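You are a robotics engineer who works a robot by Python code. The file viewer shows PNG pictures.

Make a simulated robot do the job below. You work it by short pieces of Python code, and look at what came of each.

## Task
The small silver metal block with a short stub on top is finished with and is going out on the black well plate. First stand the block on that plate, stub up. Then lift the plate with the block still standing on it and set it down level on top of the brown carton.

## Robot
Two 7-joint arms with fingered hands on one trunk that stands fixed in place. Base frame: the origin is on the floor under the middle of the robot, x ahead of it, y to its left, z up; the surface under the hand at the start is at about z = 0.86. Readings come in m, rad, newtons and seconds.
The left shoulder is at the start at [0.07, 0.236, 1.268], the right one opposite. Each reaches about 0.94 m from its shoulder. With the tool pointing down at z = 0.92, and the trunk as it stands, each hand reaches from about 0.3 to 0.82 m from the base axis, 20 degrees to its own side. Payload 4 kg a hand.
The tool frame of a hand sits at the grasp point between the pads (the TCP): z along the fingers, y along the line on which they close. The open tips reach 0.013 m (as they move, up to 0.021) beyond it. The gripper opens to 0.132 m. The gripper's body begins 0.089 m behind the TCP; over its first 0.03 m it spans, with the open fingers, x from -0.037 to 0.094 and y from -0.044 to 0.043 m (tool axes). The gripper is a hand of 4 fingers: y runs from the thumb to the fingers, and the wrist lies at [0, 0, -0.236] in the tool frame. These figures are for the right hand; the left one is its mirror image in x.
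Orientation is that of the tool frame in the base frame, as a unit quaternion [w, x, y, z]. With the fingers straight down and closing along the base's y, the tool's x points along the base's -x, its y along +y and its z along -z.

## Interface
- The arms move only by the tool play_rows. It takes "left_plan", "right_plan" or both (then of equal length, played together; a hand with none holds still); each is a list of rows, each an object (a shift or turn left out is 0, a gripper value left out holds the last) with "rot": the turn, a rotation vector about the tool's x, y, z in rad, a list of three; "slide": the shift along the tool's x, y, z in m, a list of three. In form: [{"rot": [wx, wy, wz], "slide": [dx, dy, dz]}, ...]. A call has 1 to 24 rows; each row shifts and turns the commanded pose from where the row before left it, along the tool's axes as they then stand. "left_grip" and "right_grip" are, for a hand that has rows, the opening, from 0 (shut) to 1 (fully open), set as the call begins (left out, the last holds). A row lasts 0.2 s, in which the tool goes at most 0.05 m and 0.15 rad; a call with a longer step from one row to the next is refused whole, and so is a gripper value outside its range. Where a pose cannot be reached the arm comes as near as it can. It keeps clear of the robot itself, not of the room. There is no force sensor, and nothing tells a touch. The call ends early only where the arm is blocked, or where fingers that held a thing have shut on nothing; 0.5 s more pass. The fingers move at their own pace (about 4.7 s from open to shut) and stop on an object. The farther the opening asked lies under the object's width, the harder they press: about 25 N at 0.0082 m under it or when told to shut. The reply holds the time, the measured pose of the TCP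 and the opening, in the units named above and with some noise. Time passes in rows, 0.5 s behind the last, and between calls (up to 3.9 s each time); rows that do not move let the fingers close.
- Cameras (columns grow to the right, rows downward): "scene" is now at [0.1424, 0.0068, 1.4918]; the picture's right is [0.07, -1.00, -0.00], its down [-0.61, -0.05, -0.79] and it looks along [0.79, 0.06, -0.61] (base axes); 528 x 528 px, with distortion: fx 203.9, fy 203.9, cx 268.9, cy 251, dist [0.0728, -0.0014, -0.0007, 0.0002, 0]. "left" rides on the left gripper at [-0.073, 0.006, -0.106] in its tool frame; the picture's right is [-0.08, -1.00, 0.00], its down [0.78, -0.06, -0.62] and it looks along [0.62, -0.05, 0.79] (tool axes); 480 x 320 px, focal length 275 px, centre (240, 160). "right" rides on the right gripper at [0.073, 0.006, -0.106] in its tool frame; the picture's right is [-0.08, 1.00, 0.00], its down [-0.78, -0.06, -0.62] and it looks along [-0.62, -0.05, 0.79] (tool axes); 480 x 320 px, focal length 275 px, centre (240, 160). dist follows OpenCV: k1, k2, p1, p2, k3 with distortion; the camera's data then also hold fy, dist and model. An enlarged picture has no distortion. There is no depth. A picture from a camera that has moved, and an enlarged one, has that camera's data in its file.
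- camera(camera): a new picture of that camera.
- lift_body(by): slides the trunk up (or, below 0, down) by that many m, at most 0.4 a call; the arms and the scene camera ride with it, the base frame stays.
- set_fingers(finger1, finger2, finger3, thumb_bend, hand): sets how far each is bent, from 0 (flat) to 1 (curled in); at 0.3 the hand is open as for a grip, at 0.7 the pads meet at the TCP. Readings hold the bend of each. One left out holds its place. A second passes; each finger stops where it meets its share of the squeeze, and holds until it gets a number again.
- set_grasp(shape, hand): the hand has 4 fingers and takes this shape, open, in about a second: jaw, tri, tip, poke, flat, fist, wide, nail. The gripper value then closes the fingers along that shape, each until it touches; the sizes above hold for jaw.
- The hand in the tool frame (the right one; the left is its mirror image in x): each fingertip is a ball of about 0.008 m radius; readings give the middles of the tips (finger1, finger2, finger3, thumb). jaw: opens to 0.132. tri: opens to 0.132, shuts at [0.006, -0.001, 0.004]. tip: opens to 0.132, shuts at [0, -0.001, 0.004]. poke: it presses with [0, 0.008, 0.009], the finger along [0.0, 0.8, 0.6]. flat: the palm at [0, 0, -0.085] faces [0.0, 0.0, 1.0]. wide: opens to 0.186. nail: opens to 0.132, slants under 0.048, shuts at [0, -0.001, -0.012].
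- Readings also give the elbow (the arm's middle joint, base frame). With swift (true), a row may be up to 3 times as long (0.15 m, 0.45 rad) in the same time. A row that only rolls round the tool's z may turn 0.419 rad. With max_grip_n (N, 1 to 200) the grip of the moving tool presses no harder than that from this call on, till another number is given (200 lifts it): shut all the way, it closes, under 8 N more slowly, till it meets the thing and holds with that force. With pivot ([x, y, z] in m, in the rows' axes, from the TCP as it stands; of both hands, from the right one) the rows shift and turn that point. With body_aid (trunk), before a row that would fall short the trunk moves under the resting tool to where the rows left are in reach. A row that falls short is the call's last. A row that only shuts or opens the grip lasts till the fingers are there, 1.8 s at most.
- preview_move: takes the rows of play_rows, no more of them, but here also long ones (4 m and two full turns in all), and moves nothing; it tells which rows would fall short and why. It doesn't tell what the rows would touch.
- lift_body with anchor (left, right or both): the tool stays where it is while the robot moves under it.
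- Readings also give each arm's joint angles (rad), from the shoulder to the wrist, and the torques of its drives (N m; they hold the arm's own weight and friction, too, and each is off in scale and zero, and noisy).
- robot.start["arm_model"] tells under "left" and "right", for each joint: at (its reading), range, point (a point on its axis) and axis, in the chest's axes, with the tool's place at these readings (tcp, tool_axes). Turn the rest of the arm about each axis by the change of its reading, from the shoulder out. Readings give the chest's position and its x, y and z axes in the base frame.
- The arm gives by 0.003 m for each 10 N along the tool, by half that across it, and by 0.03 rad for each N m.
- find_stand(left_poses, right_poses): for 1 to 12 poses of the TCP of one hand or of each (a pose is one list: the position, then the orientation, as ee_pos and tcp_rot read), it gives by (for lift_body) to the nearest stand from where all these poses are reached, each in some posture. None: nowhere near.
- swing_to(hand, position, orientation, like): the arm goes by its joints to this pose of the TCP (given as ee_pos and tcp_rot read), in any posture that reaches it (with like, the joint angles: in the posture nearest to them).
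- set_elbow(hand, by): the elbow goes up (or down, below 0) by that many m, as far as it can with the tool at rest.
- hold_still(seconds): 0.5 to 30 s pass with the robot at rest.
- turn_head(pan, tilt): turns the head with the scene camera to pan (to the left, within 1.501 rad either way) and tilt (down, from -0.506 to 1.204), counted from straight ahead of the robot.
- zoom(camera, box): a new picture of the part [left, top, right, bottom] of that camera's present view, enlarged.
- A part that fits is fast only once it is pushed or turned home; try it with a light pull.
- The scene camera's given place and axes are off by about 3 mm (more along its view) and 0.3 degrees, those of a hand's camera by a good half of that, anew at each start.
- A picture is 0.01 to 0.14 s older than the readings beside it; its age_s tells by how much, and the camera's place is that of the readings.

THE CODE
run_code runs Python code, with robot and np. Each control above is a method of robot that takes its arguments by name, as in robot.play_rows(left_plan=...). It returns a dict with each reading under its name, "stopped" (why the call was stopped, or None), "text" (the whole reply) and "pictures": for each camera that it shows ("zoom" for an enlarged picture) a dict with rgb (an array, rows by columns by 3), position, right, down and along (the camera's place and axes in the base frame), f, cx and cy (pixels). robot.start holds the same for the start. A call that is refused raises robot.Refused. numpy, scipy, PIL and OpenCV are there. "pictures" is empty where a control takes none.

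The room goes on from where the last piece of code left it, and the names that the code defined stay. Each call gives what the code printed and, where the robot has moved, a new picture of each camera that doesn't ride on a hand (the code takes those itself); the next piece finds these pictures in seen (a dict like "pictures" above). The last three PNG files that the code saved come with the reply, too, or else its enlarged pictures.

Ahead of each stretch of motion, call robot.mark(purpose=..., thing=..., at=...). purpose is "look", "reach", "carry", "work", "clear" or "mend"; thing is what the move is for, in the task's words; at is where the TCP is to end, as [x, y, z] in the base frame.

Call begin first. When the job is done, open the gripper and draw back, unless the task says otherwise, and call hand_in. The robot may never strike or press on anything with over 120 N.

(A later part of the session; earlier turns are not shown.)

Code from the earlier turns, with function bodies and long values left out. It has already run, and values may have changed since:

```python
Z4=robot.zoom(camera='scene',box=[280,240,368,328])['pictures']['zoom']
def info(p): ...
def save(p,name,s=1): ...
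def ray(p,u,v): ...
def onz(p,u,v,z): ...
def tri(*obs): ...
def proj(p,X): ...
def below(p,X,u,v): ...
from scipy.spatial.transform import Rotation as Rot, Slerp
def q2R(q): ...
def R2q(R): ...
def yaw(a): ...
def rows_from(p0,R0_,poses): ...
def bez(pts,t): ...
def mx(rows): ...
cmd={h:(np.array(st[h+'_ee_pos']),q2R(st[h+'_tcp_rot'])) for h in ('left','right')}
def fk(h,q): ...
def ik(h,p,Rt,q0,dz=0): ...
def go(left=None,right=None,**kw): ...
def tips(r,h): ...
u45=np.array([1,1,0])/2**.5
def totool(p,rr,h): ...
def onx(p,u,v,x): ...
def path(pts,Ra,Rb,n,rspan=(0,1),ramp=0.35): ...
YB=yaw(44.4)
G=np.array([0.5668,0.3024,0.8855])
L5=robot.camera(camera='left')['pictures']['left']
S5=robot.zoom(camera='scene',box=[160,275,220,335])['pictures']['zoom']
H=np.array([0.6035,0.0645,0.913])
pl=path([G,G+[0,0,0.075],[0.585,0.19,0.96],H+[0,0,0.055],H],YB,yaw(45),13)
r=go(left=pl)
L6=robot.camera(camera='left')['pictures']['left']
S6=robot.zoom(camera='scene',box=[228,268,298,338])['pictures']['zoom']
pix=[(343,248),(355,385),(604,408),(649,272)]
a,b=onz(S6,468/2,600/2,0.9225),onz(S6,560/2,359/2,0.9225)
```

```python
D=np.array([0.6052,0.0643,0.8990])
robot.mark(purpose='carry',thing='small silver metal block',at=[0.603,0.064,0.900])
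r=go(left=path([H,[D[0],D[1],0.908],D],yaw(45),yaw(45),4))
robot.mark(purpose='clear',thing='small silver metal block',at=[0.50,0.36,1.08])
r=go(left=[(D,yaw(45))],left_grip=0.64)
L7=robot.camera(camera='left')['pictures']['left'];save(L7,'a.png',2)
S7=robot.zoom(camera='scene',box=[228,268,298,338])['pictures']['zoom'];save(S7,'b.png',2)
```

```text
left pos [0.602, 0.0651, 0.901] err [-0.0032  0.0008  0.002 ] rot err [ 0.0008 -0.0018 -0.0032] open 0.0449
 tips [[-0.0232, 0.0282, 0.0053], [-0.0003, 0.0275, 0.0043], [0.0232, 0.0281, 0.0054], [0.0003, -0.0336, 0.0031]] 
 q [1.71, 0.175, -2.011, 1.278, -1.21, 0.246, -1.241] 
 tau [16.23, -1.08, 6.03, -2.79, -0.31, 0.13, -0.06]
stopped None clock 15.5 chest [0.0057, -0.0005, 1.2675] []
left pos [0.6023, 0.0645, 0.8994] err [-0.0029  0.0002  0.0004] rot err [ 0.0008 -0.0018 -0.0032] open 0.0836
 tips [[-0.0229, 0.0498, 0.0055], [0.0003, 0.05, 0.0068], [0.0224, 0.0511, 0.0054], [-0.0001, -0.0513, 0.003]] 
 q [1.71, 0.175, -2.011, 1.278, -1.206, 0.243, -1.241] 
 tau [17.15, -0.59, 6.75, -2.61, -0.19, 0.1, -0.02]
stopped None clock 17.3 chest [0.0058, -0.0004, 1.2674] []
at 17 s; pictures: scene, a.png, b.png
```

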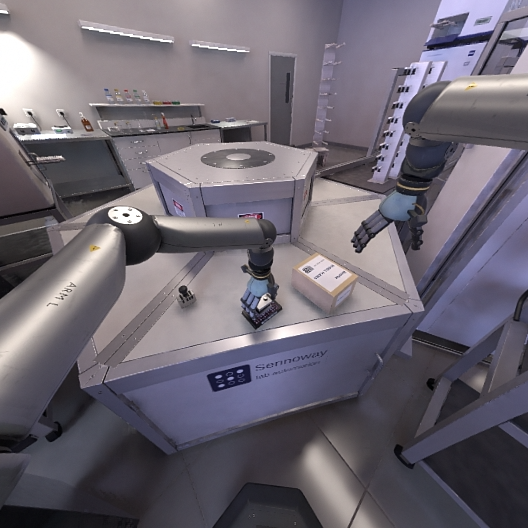

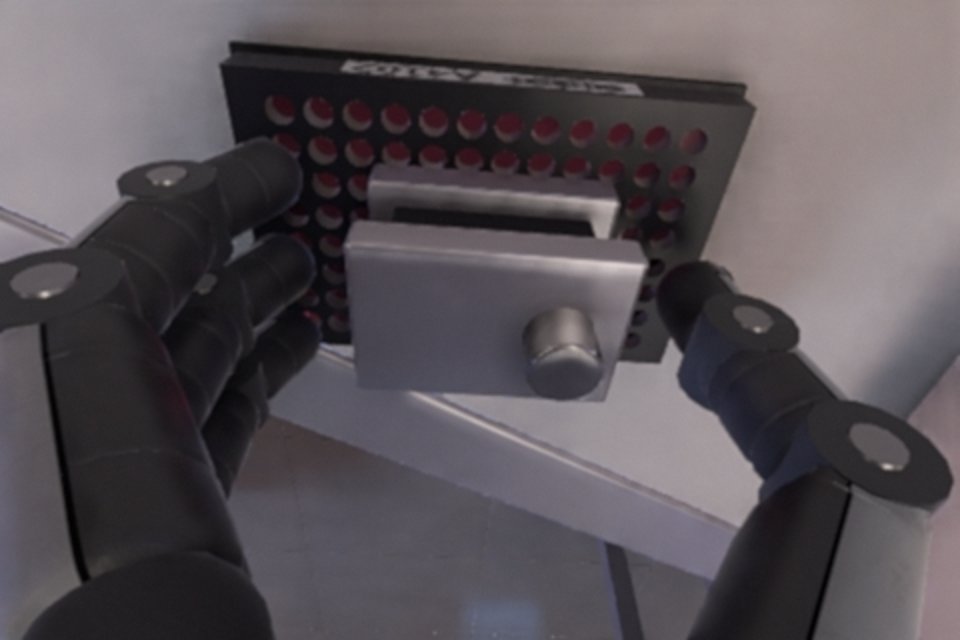

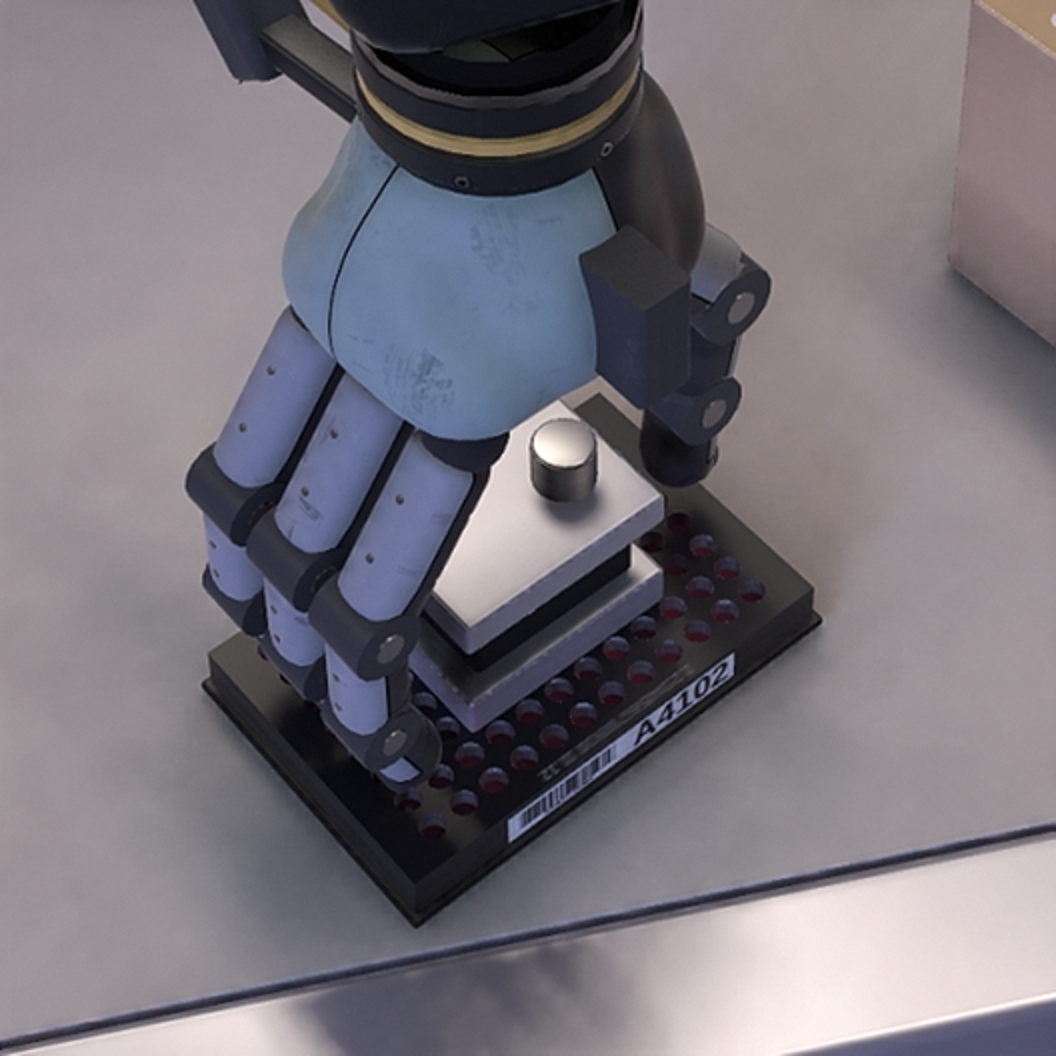

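```python
YP=yaw(-45)*Rot.from_rotvec([-0.02,0,0])
n=15
pl=path([D,D+[0,0,0.13],[0.59,0.10,1.06],[0.50,0.39,1.08]],yaw(45),yaw(30),13,(0.25,1))
pl+= [pl[-1]]*(n-len(pl))
PH=np.array([0.602,0.064,0.948])
pr=path([cmd['right'][0],[0.615,-0.10,1.14],PH+[0,0,0.13],PH],cmd['right'][1],YP,n,(0,0.9))
print([round(float(np.linalg.norm((a[0]-b[0])[:2])),3) for a,b in zip(pl,pr)])
print(np.array([p for p,_ in pl[:6]]))
a,b=rows_from(*cmd['left'],pl),rows_from(*cmd['right'],pr);print(mx(a),mx(b))
t=robot.preview_move(left_plan=a,right_plan=b)['text'];print(t)
```

```text
[0.336, 0.323, 0.305, 0.287, 0.283, 0.287, 0.295, 0.307, 0.319, 0.327, 0.334, 0.341, 0.342, 0.342, 0.342]
[[0.6052 0.0643 0.905 ]
 [0.605  0.0648 0.9224]
 [0.604  0.0675 0.9513]
 [0.5998 0.0789 0.9898]
 [0.5887 0.1115 1.0264]
 [0.5737 0.1569 1.0474]]
(np.float64(0.052459742989811216), np.float64(0.041309827576752174)) (np.float64(0.044824242248149064), np.float64(0.08953468826827833))
every row is in reach
left fingertips at the last pose, as now bent (base frame): [[0.493, 0.445, 1.076], [0.473, 0.433, 1.075], [0.453, 0.422, 1.075], [0.524, 0.345, 1.078]]
right fingertips at the last pose, as now bent (base frame): [[0.636, 0.132, 0.945], [0.652, 0.115, 0.945], [0.668, 0.099, 0.945], [0.547, 0.01, 0.943]]
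at 17 s; pictures: scene
```

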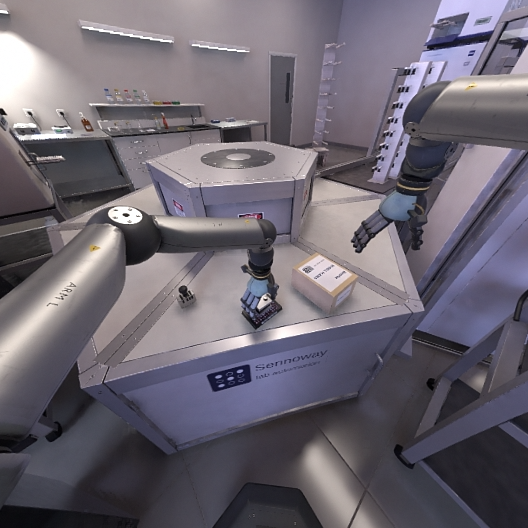

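```python
robot.mark(purpose='clear',thing='small silver metal block',at=[0.50,0.37,1.06])
pl=path([D,D+[0,0,0.12],[0.59,0.10,1.05],[0.50,0.37,1.06]],yaw(45),yaw(35),12,(0.25,1),ramp=0.25)
print(mx(rows_from(*cmd['left'],pl)))
r=go(left=pl)
S8=robot.zoom(camera='scene',box=[238,285,286,333])['pictures']['zoom'];save(S8,'a.png',2)
```

```text
(np.float64(0.04610173485601899), np.float64(0.025856892075818934))
left pos [0.4977, 0.3706, 1.0599] err [-0.0023  0.0006 -0.0001] rot err [-0.0012  0.0038  0.0004] open 0.0839
 tips [[-0.0229, 0.0498, 0.0055], [0.0003, 0.05, 0.0068], [0.0224, 0.0511, 0.0054], [-0.0001, -0.0513, 0.003]] 
 q [2.335, 0.96, -2.292, 1.845, -1.403, 0.377, -1.768] 
 tau [11.1, -11.53, 7.5, -3.24, -0.15, 0.11, 0.0]
stopped None clock 20.6 chest [0.0052, 0.0007, 1.2661] []
at 21 s; pictures: scene, a.png
```

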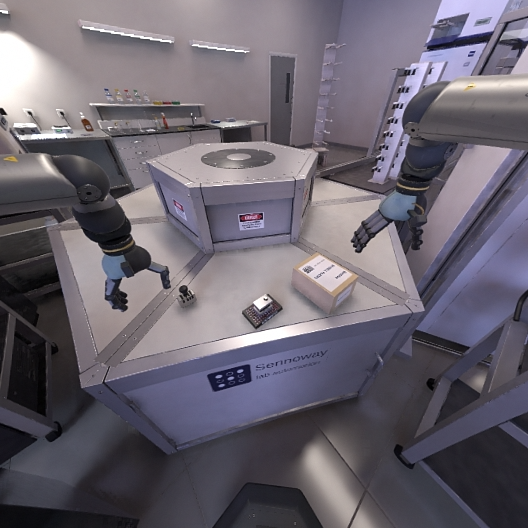

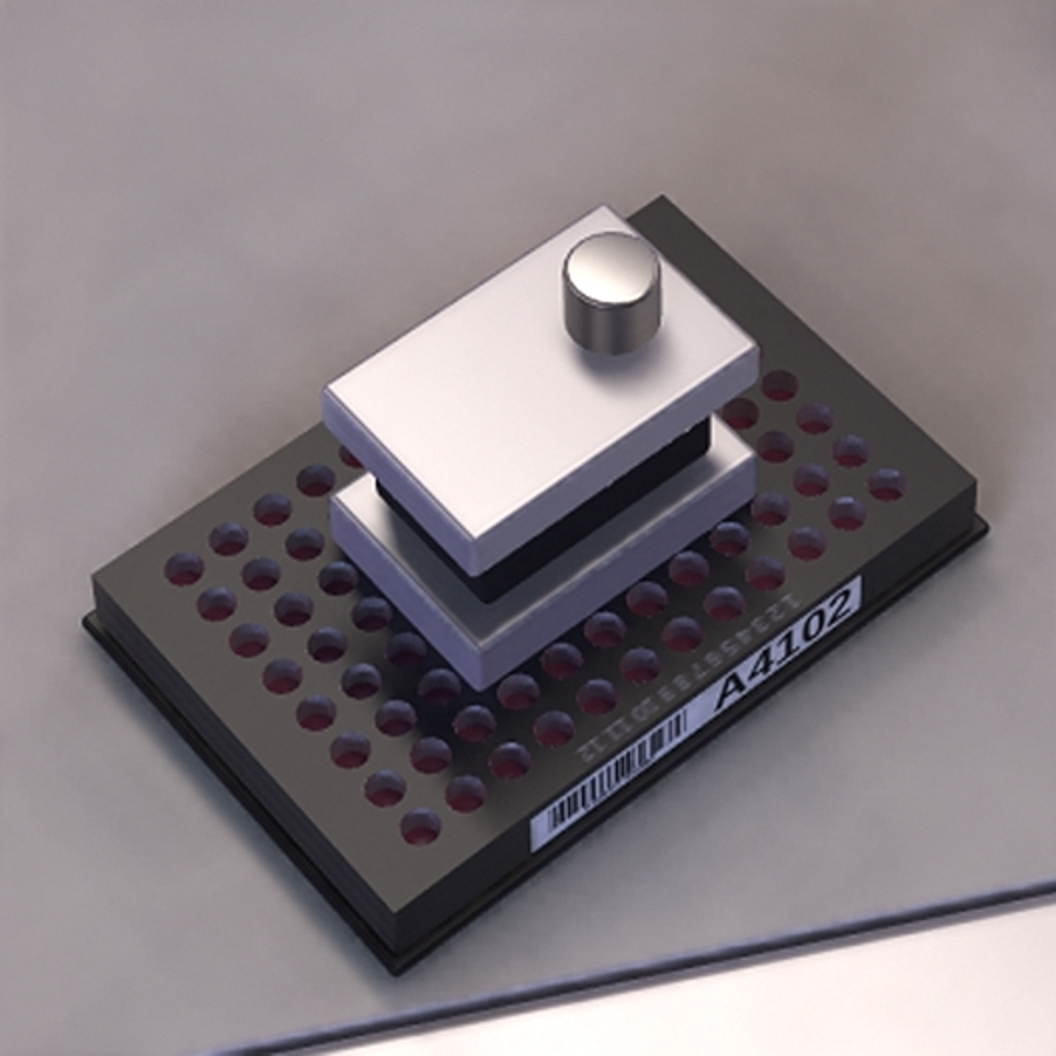

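```python
P=np.array([onz(S8,u/2,v/2,0.870) for u,v in [(92,574),(395,912),(977,480),(661,195)]]);d=(P[2]-P[1]+P[3]-P[0]);print(P.mean(0),np.degrees(np.arctan2(d[1],d[0])))
Bk=np.array([onz(S8,u/2,v/2,0.909) for u,v in [(322,387),(472,541),(760,346),(603,204)]]);print(Bk.mean(0))
PH=np.r_[(P.mean(0)[:2]+Bk.mean(0)[:2])/2+[0.001,0],0.945];print(PH)
robot.mark(purpose='reach',thing='black well plate',at=[float(PH[0]),float(PH[1]),0.875])
pr=path([cmd['right'][0],[0.615,-0.10,1.14],PH+[0,0,0.13],PH],cmd['right'][1],YP,14,(0,0.9),ramp=0.3)
print(mx(rows_from(*cmd['right'],pr)))
r=go(right=pr,right_grip=0.82)
R1=robot.camera(camera='right')['pictures']['right'];save(R1,'a.png',2)
R2=robot.zoom(camera='right',box=[150,0,350,134])['pictures']['zoom'];save(R2,'c.png',2)
S9=robot.zoom(camera='scene',box=[222,255,302,335])['pictures']['zoom'];save(S9,'b.png',2)
tp=tips(r,'right');print(tp);print([proj(R1,t)*2 for t in tp],[proj(S9,t)*2 for t in tp]);info(totool(R1,r,'right'))
```

```text
[0.5991 0.0651 0.87  ] -45.04157106226243
[0.6011 0.0641 0.909 ]
[0.6011 0.0646 0.945 ]
(np.float64(0.04481072875951592), np.float64(0.08907787863425669))
right pos [0.598, 0.065, 0.9446] err [-0.0031  0.0004 -0.0004] rot err [-0.0051 -0.0005  0.0039] open 0.1088
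 tips [[0.0237, 0.0623, 0.0059], [0.0001, 0.062, 0.0056], [-0.0228, 0.0625, 0.0055], [-0.0002, -0.0627, 0.0034]] 
 q [1.812, -0.159, -2.087, 1.063, -1.169, 0.459, 2.042] 
 tau [23.33, -0.32, 6.66, -2.79, 0.13, -0.29, -0.12]
stopped None clock 24.5 chest [0.0041, 0.002, 1.2675] []
[[0.6251 0.126  0.9397]
 [0.6417 0.1091 0.94  ]
 [0.6583 0.0934 0.9402]
 [0.554  0.0204 0.9402]]
[array([769.3128, 156.1154]), array([744.1382, 252.729 ]), array([727.2545, 327.6259]), array([230.0132, 292.6764])] [array([316.1051, 456.4329]), array([386.957 , 413.1422]), array([451.8243, 371.2936]), array([694.6451, 699.3927])]
{'position': array([ 0.0726,  0.0043, -0.1072]), 'right': array([-0.0769,  0.997 , -0.0021]), 'down': array([-0.7858, -0.0619, -0.6154]), 'along': array([-0.6137, -0.0457,  0.7883]), 'f': np.float64(274.7), 'cx': np.float64(240.0), 'cy': np.float64(160.0), 'age_s': np.float64(0.035)}
at 25 s; pictures: scene, a.png, c.png, b.png
```

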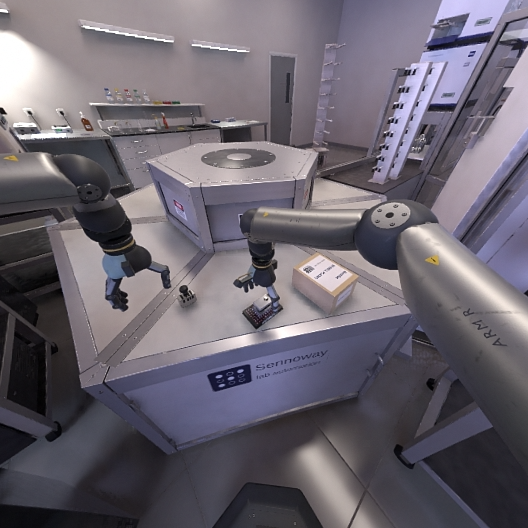

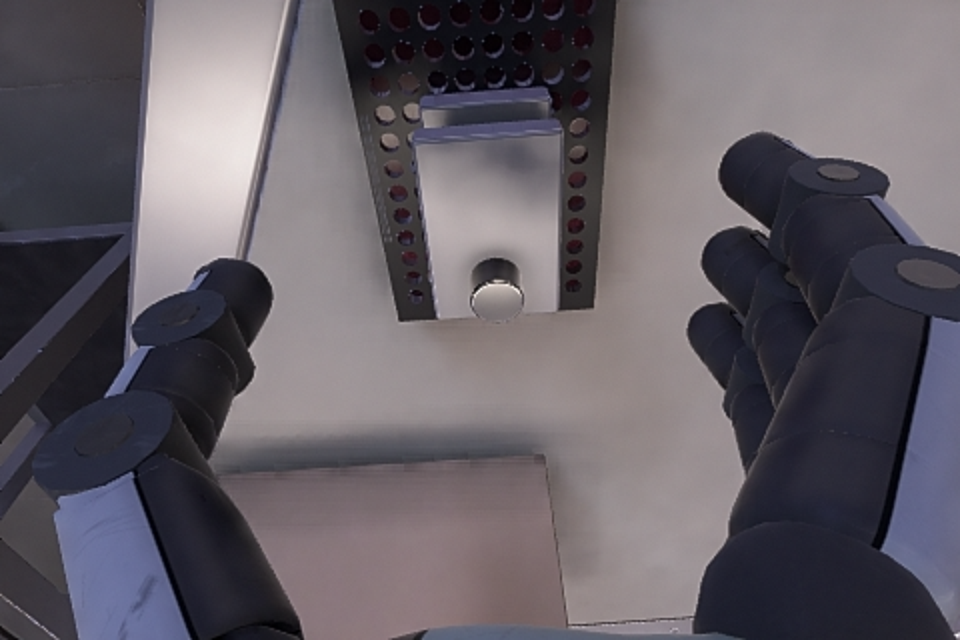

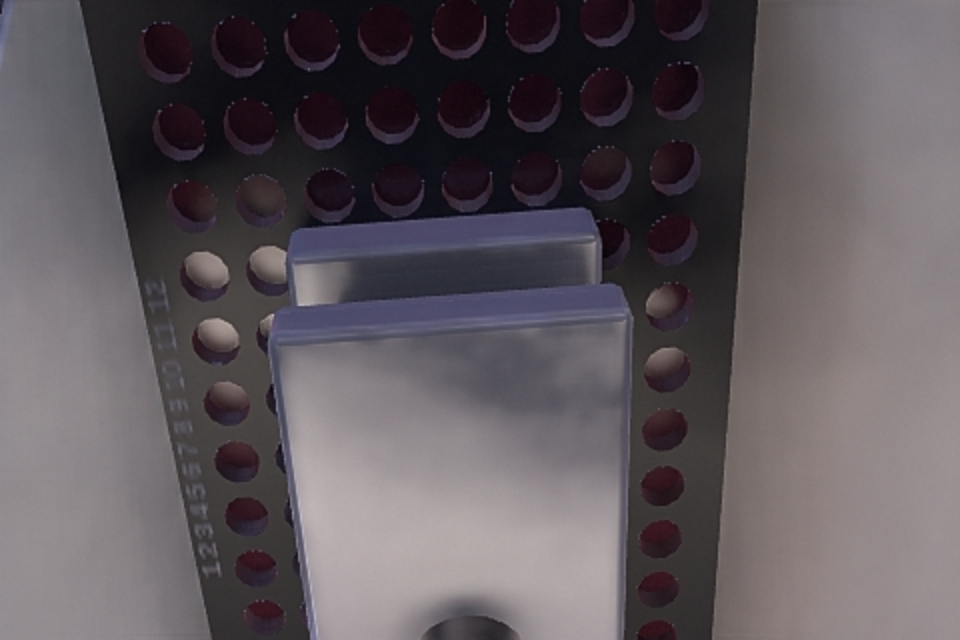

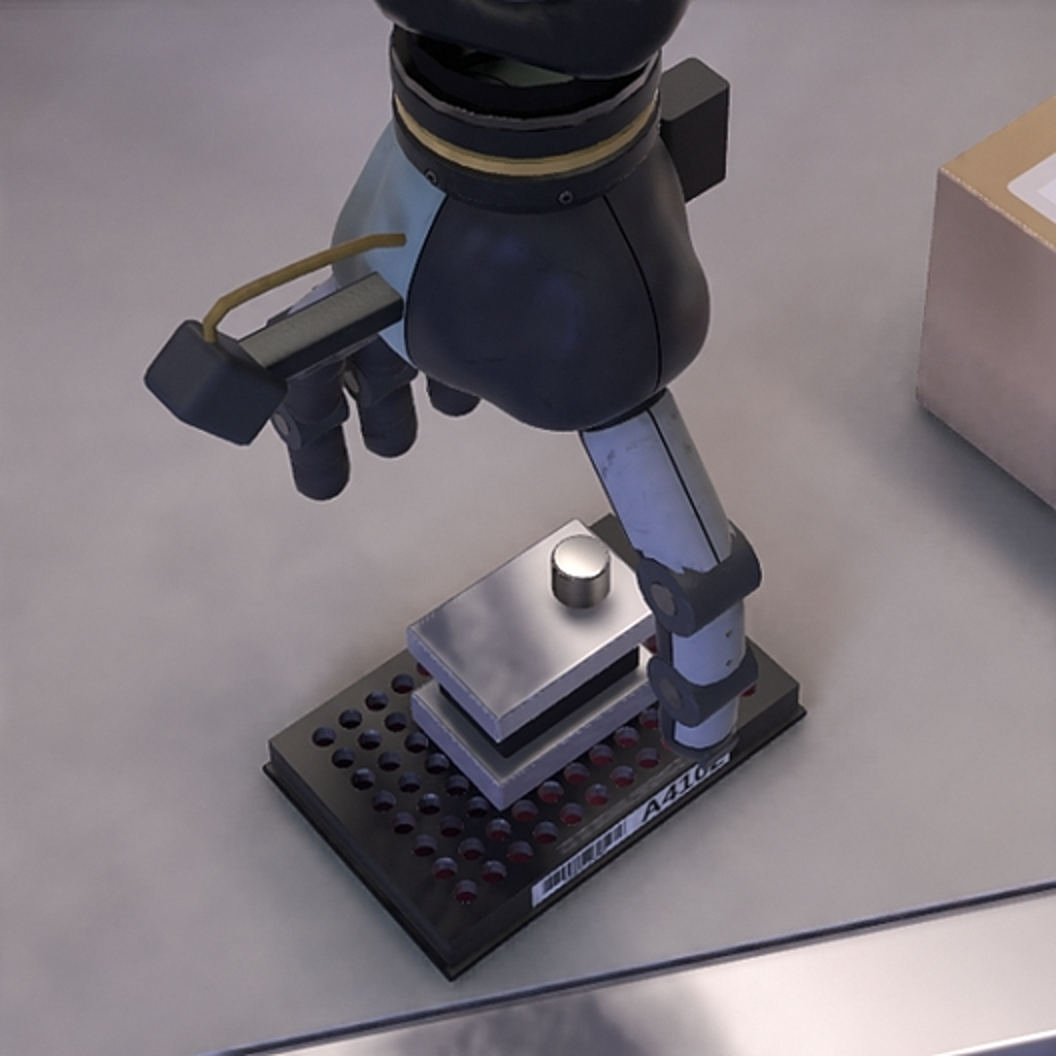

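```python
for z in (0.871,0.873,0.875,0.877):
    W=np.array([onz(R2,166/2,51/2,z),onz(R2,681/2,9/2,z),onz(R1,573/2,286/2,z),onz(R1,416.5/2,296/2,z)])
    d=W[2]-W[1]+W[3]-W[0]
    print(z,[round(float(np.linalg.norm(W[i]-W[(i+1)%4])),4) for i in range(4)],W.mean(0),np.degrees(np.arctan2(d[1],d[0])),np.linalg.norm(onz(R2,227/2,403/2,z)-onz(R2,667/2,369/2,z)))
# scene camera's offset, from the fingertips
dv=[]
for t,(u,v) in zip(tp,[(322,471),(390,429),(453,388),(699,722)]):
    o,d=ray(S9,u/2,v/2);e=(t-o)-d*((t-o)@d);dv.append(e);print(e)
S9c=dict(S9);S9c['position']=S9['position']+np.mean(dv,0)
print(tri((S9c,323/2,736/2),(R2,681/2,9/2)),tri((S9c,467/2,891/2),(R2,166/2,51/2)),tri((S9c,798/2,682/2),(R1,399/2,322/2)))
print('carton bottom',tri((S9c,918/2,399/2),(R1,545/2,455/2)))
```

```text
0.871 [0.0628, 0.0992, 0.0629, 0.0989] [0.603  0.0632 0.871 ] -45.1038297114171 0.06296612494629358
0.873 [0.0621, 0.0981, 0.0622, 0.0978] [0.6024 0.0638 0.873 ] -45.10382971141708 0.06226882566671117
0.875 [0.0614, 0.097, 0.0616, 0.0967] [0.6018 0.0644 0.875 ] -45.103829711417085 0.061571526387128685
0.877 [0.0607, 0.0959, 0.0609, 0.0956] [0.6012 0.065  0.877 ] -45.103829711417085 0.060874227107546273
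[0.0027 0.0018 0.0027]
[0.0031 0.0011 0.0029]
[0.0033 0.0006 0.0032]
[0.0043 0.0013 0.0032]
(array([0.5887, 0.1218, 0.8756]), [0.0016, 0.0016]) (array([0.5454, 0.0778, 0.8742]), [0.001, 0.001]) (array([ 0.6156, -0.0054,  0.8763]), [0.0003, 0.0003])
carton bottom (array([ 0.7375, -0.041 ,  0.8612]), [0.0002, 0.0002])
at 25 s; pictures: none, as the robot has not moved
```

```python
PG=np.array([0.6062,0.0648,0.8728])
robot.mark(purpose='reach',thing='black well plate',at=[0.603,0.065,0.873])
r=go(right=path([PH,[PG[0],PG[1],0.92],PG],YP,YP,6))
R3=robot.camera(camera='right')['pictures']['right'];save(R3,'a.png',2)
S10=robot.zoom(camera='scene',box=[238,285,290,337])['pictures']['zoom'];save(S10,'b.png',2)
L8=robot.camera(camera='left')['pictures']['left'];save(L8,'c.png',2)
print(tips(r,'right'))
```

```text
right pos [0.6057, 0.0641, 0.8738] err [-0.0005 -0.0007  0.001 ] rot err [-0.0069  0.0003  0.0039] open 0.1088
 tips [[0.0237, 0.0623, 0.0059], [0.0001, 0.062, 0.0056], [-0.0228, 0.0625, 0.0055], [0.0004, -0.064, 0.0037]] 
 q [1.667, -0.206, -2.152, 0.934, -1.103, 0.41, 1.998] 
 tau [23.34, -2.18, 5.25, -2.82, 0.04, -0.22, -0.2]
stopped None clock 26.1 chest [0.0041, 0.0022, 1.2675] []
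[[0.6328 0.1251 0.8687]
 [0.6494 0.1082 0.8691]
 [0.666  0.0924 0.8693]
 [0.5604 0.019  0.8691]]
at 26 s; pictures: scene, a.png, b.png, c.png
```

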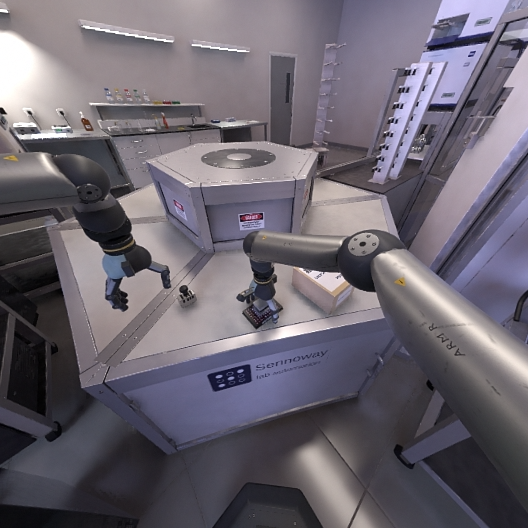

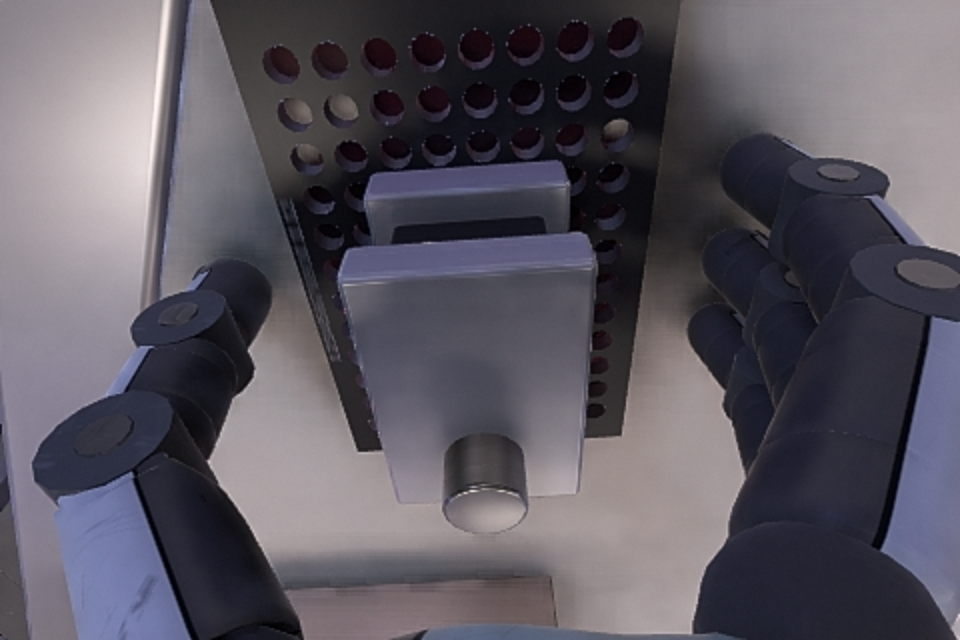

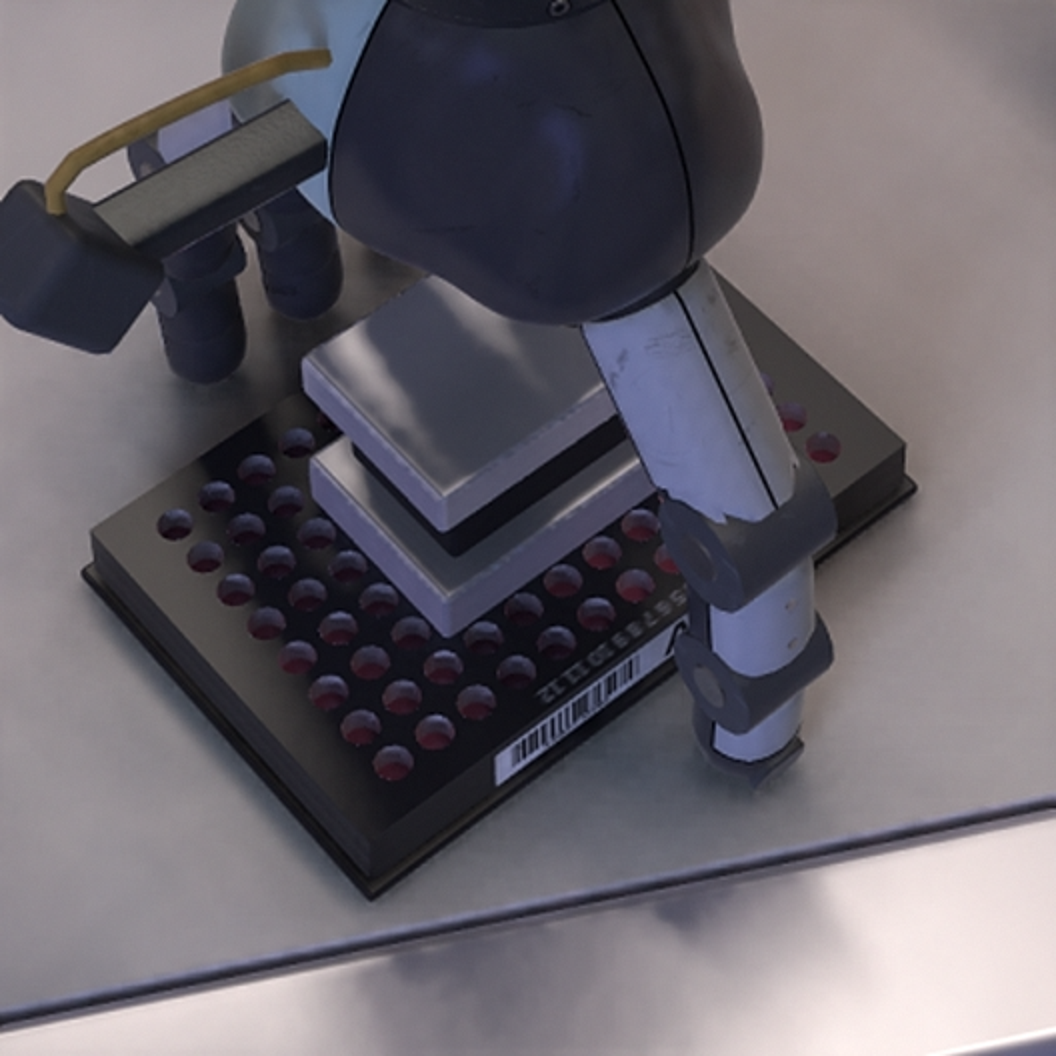

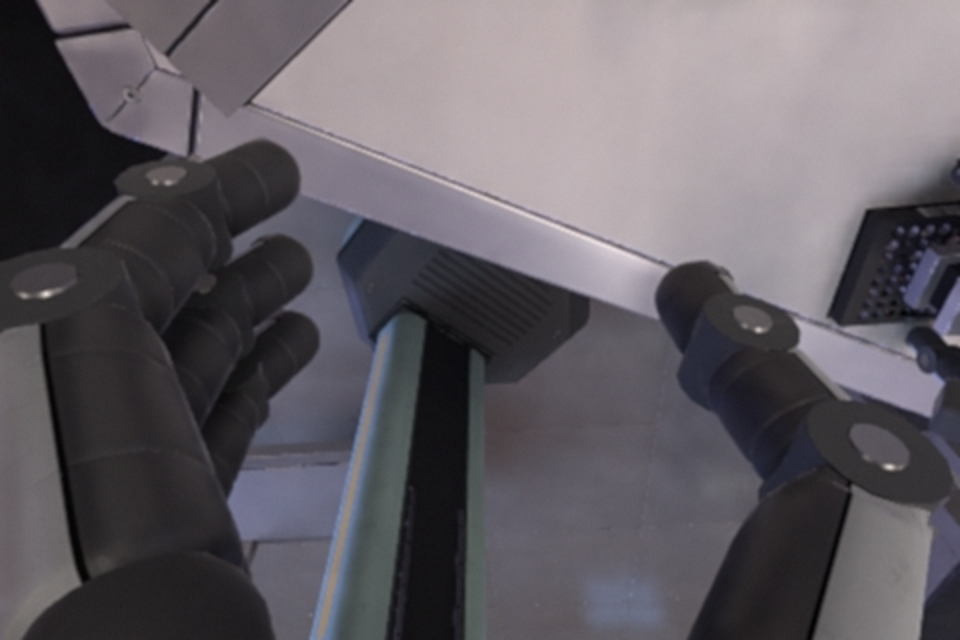

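```python
for z in (0.871,0.873,0.875):
    W=np.array([onz(R3,281/2,63/2,z),onz(R3,624/2,36/2,z),onz(R3,596/2,410/2,z)])
    print(z,np.linalg.norm(W[0]-W[1]),np.linalg.norm(W[2]-W[1]),(W[0]+W[2])/2)
print(tri((R3,281/2,63/2),(R2,166/2,51/2)),tri((R3,624/2,36/2),(R2,681/2,9/2)),tri((R3,357/2,452/2),(R1,399/2,322/2)),tri((R3,622/2,436/2),(R1,594/2,309/2)))
PG2=PG-0.002*u45+[0,0,-0.0005]
r=go(right=[(PG2,YP)]*4,right_grip=0.0,max_grip_n=20)
R4=robot.camera(camera='right')['pictures']['right'];save(R4,'a.png',2)
S11=robot.zoom(camera='scene',box=[238,285,290,337])['pictures']['zoom'];save(S11,'b.png',2)
print(tips(r,'right'))
```

```text
0.871 0.06256390640912116 0.09869907528201544 [0.6034 0.0637 0.871 ]
0.873 0.06141489068076271 0.09688642008858996 [0.6026 0.0647 0.873 ]
0.875 0.06026587495240413 0.0950737648951646 [0.6017 0.0657 0.875 ]
(array([0.5458, 0.0755, 0.8683]), [0.0001, 0.0001]) (array([0.5896, 0.1203, 0.8742]), [0.0, 0.0]) (array([ 0.6181, -0.0096,  0.8707]), [0.0, 0.0]) (array([0.6761, 0.0477, 0.8704]), [0.0002, 0.0002])
right pos [0.603, 0.0618, 0.8722] err [-0.0018 -0.0016 -0.0001] rot err [-0.0054  0.004   0.004 ] open 0.0903
 tips [[0.023, 0.0514, 0.0051], [0.0002, 0.0499, 0.0051], [-0.0225, 0.0496, 0.0051], [0.0001, -0.0579, 0.0035]] 
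 q [1.669, -0.199, -2.147, 0.949, -1.107, 0.405, 2.002] 
 tau [22.66, -2.72, 5.28, -2.89, 0.47, -0.35, -0.2]
stopped None clock 27.3 chest [0.0037, 0.002, 1.2675] []
[[0.6229 0.1145 0.8678]
 [0.6381 0.0974 0.8678]
 [0.654  0.0812 0.8678]
 [0.5622 0.0208 0.8679]]
at 27 s; pictures: scene, a.png, b.png
```

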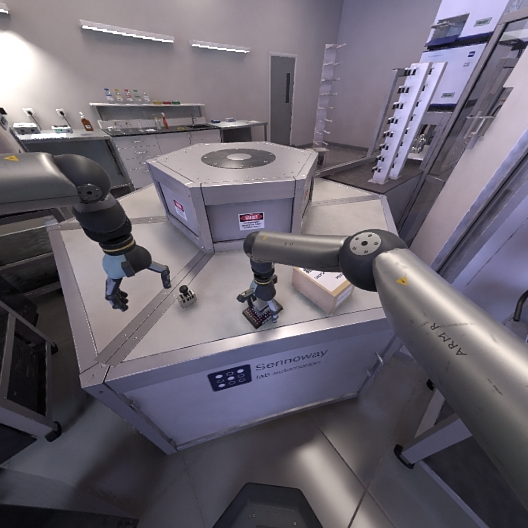

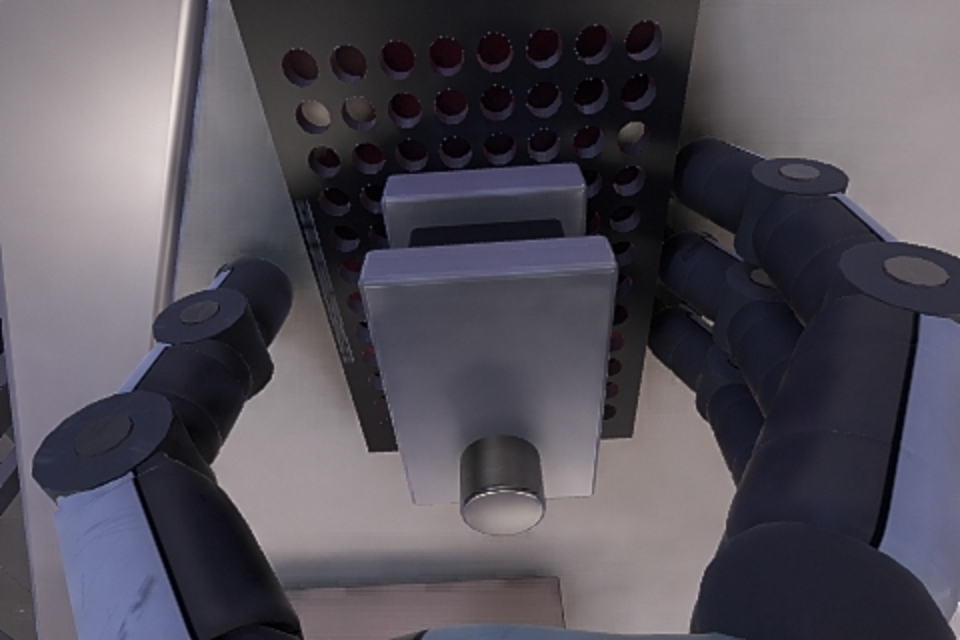

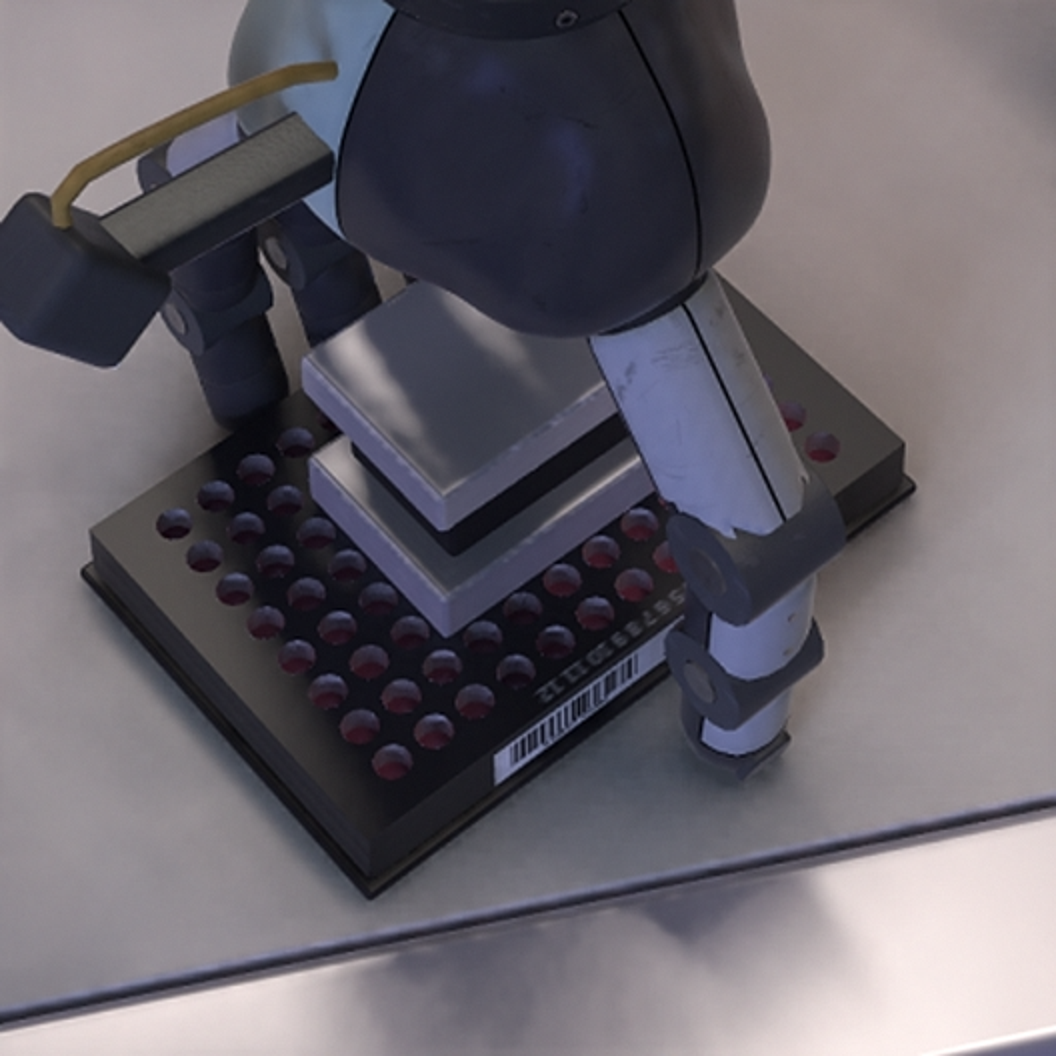

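```python
R5=robot.camera(camera='right')['pictures']['right'];save(R5,'a.png',2)
S12=robot.zoom(camera='scene',box=[258,303,292,337])['pictures']['zoom'];save(S12,'b.png',2)
L9=robot.zoom(camera='left',box=[410,140,480,200])['pictures']['zoom'];save(L9,'c.png',2)
```

```text
at 27 s; pictures: a.png, b.png, c.png
```

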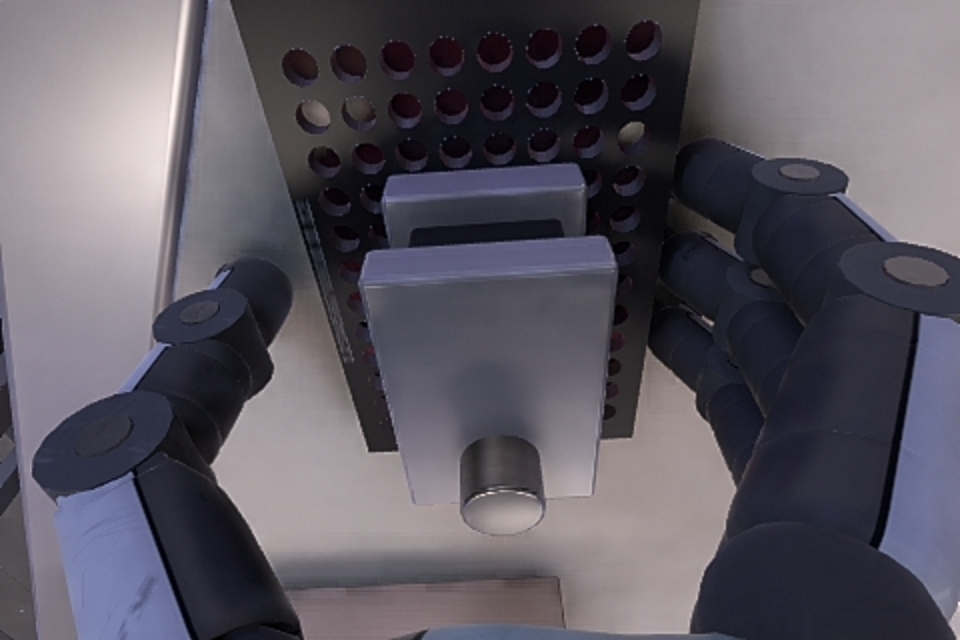

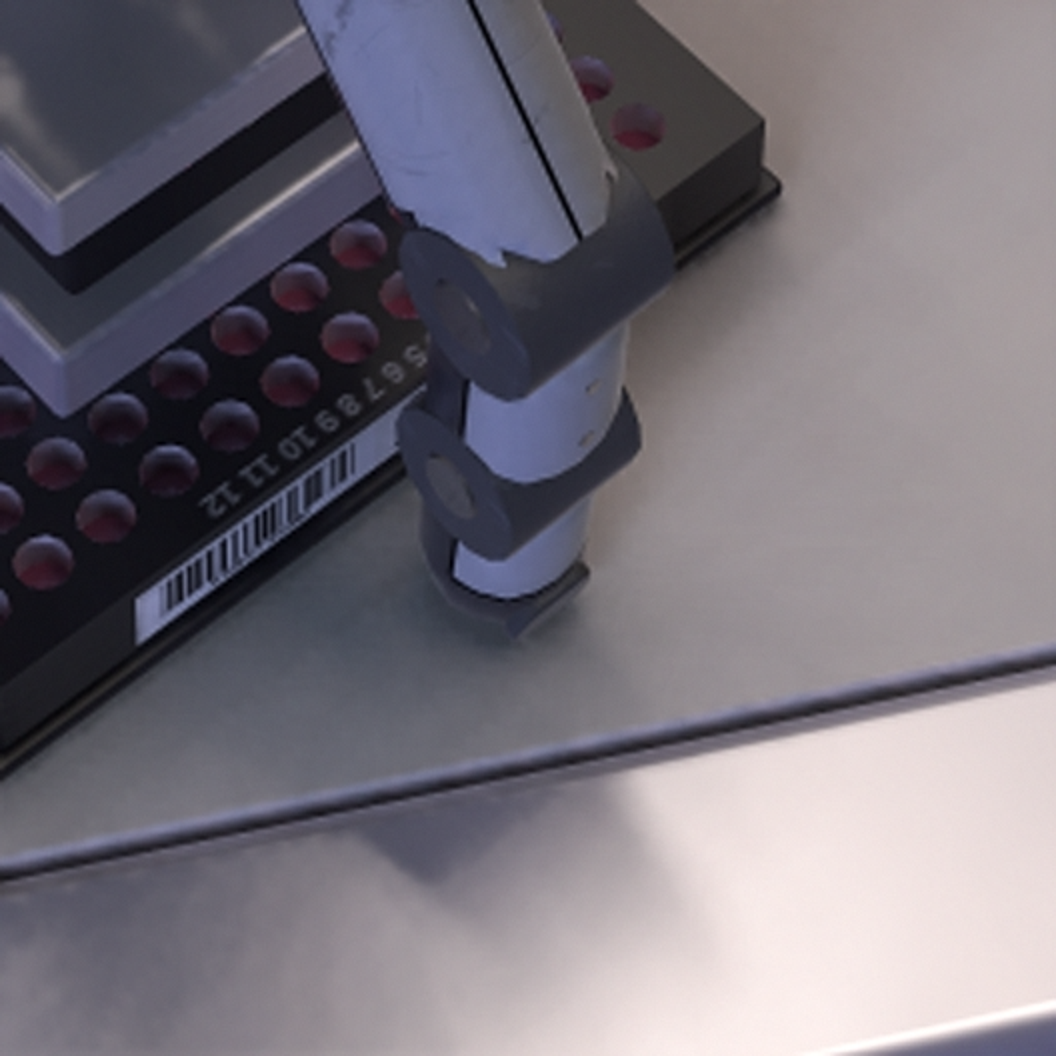

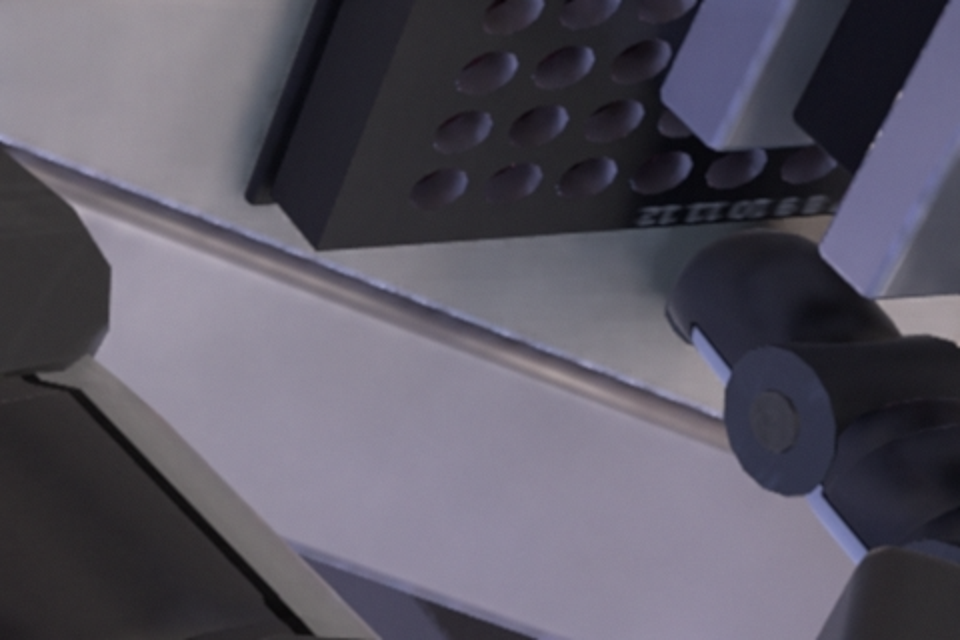

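```python
robot.mark(purpose='mend',thing='black well plate',at=[0.604,0.063,0.874])
YP2=yaw(-45)*Rot.from_rotvec([-0.01,0,0])
PG3=PG2+0.001*u45+[0,0,0.0015]
r=go(right=[(PG3,YP2)]*4,right_grip=0.0,max_grip_n=20)
R6=robot.camera(camera='right')['pictures']['right'];save(R6,'a.png',2)
S13=robot.zoom(camera='scene',box=[238,285,290,337])['pictures']['zoom'];save(S13,'b.png',2)
print(tips(r,'right'))
```

```text
right pos [0.6048, 0.0629, 0.874] err [-0.0007 -0.0012  0.0002] rot err [ 0.0017 -0.0031  0.004 ] open 0.0742
 tips [[0.0236, 0.0443, 0.0042], [-0.0008, 0.0436, 0.0042], [-0.0227, 0.0431, 0.0049], [-0.0004, -0.0493, 0.0027]] 
 q [1.67, -0.202, -2.149, 0.942, -1.108, 0.408, 2.0] 
 tau [24.51, -1.07, 6.83, -2.59, 0.35, -0.38, -0.1]
stopped None clock 28.4 chest [0.0043, 0.0022, 1.2675] []
[[0.6193 0.111  0.8704]
 [0.6361 0.0933 0.8704]
 [0.6513 0.0775 0.8697]
 [0.5704 0.0276 0.8706]]
at 28 s; pictures: scene, a.png, b.png
```

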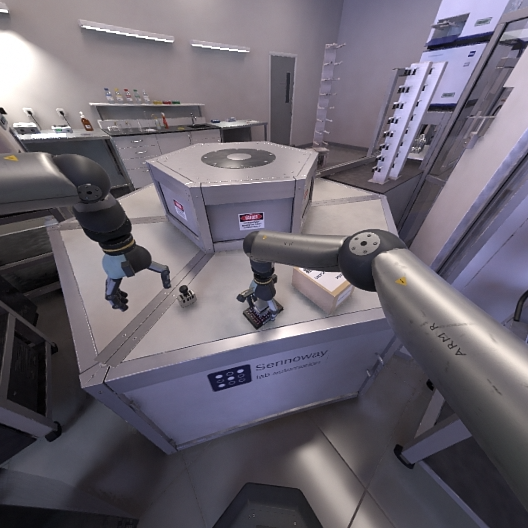

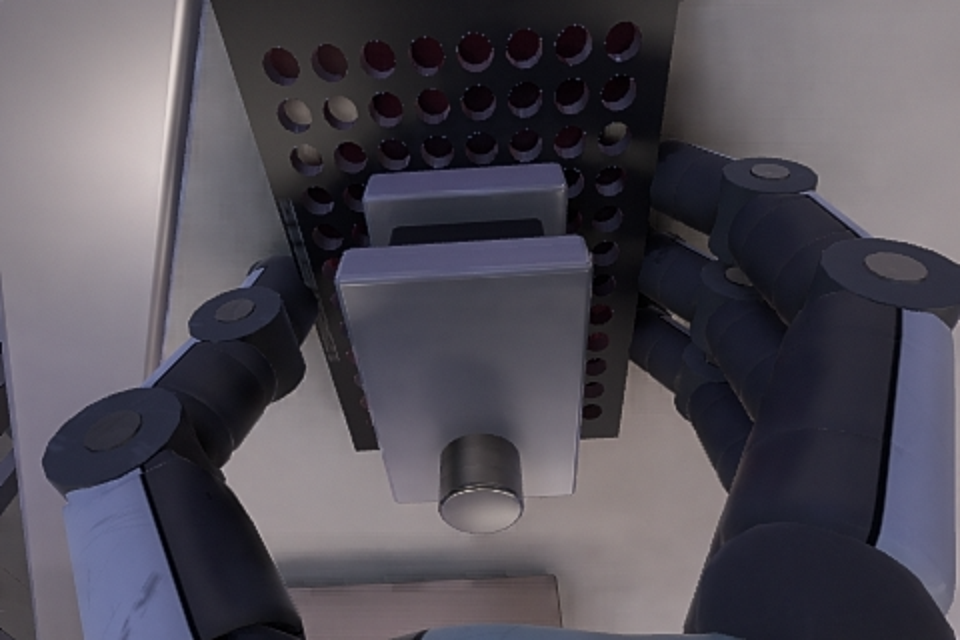

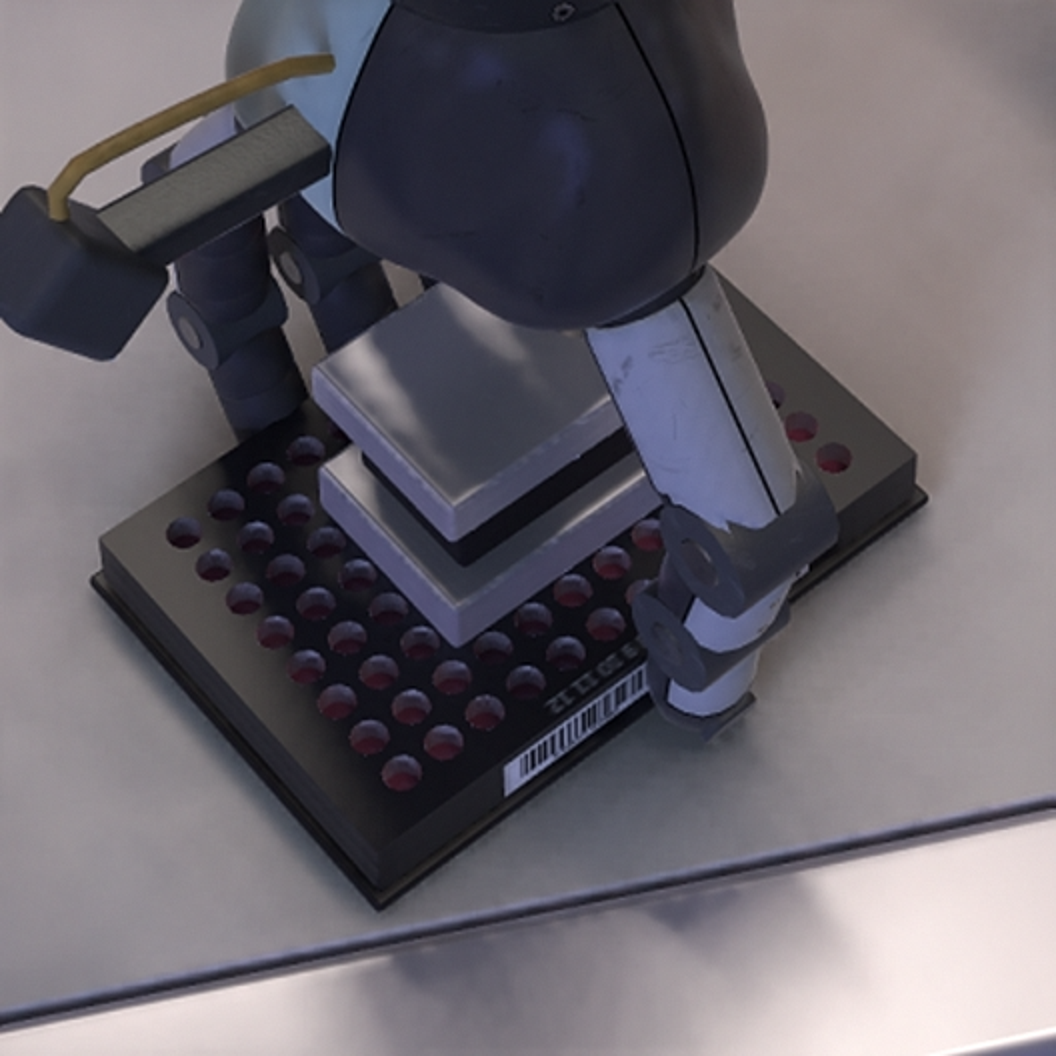

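```python
A=robot.zoom(camera='right',box=[290,55,440,205])['pictures']['zoom'];save(A,'a.png',2)
Bz=robot.zoom(camera='right',box=[80,110,200,190])['pictures']['zoom'];save(Bz,'b.png',2)
Cz=robot.zoom(camera='scene',box=[280,240,368,328])['pictures']['zoom'];save(Cz,'c.png',2)
Sc=dict(S13);Sc['position']=S13['position']+np.mean(dv,0)
print('wells',tri((Sc,402/2,773/2),(R6,281/2,65/2)),tri((Sc,184/2,533/2),(R6,622/2,41/2)),tri((Sc,566/2,653/2),(R6,329/2,237/2)),tri((Sc,305/2,450/2),(R6,610/2,181/2)))
print('DIP thumb',tri((Sc,664/2,641/2),(R6,233/2,308/2)),'DIP f1',tri((Sc,190/2,332/2),(R6,769/2,171/2)))
print('PIP thumb',tri((Sc,699/2,558/2),(R6,112/2,431/2)))
print(onz(Cz,592/2,893/2,0.856),onz(Z4,592/2,893/2,0.856))
```

```text
wells (array([0.5454, 0.0765, 0.8719]), [0.0013, 0.0013]) (array([0.5908, 0.1206, 0.8705]), [0.0015, 0.0015]) (array([0.5706, 0.0512, 0.8727]), [0.0014, 0.0014]) (array([0.6067, 0.1014, 0.8761]), [0.0014, 0.0014])
DIP thumb (array([0.5622, 0.0341, 0.8897]), [0.0009, 0.0009]) DIP f1 (array([0.614 , 0.1224, 0.898 ]), [0.0012, 0.0012])
PIP thumb (array([0.556 , 0.0284, 0.9221]), [0.0009, 0.0009])
[ 0.604  -0.1745  0.856 ] [ 0.6041 -0.1759  0.856 ]
at 28 s; pictures: a.png, b.png, c.png
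```

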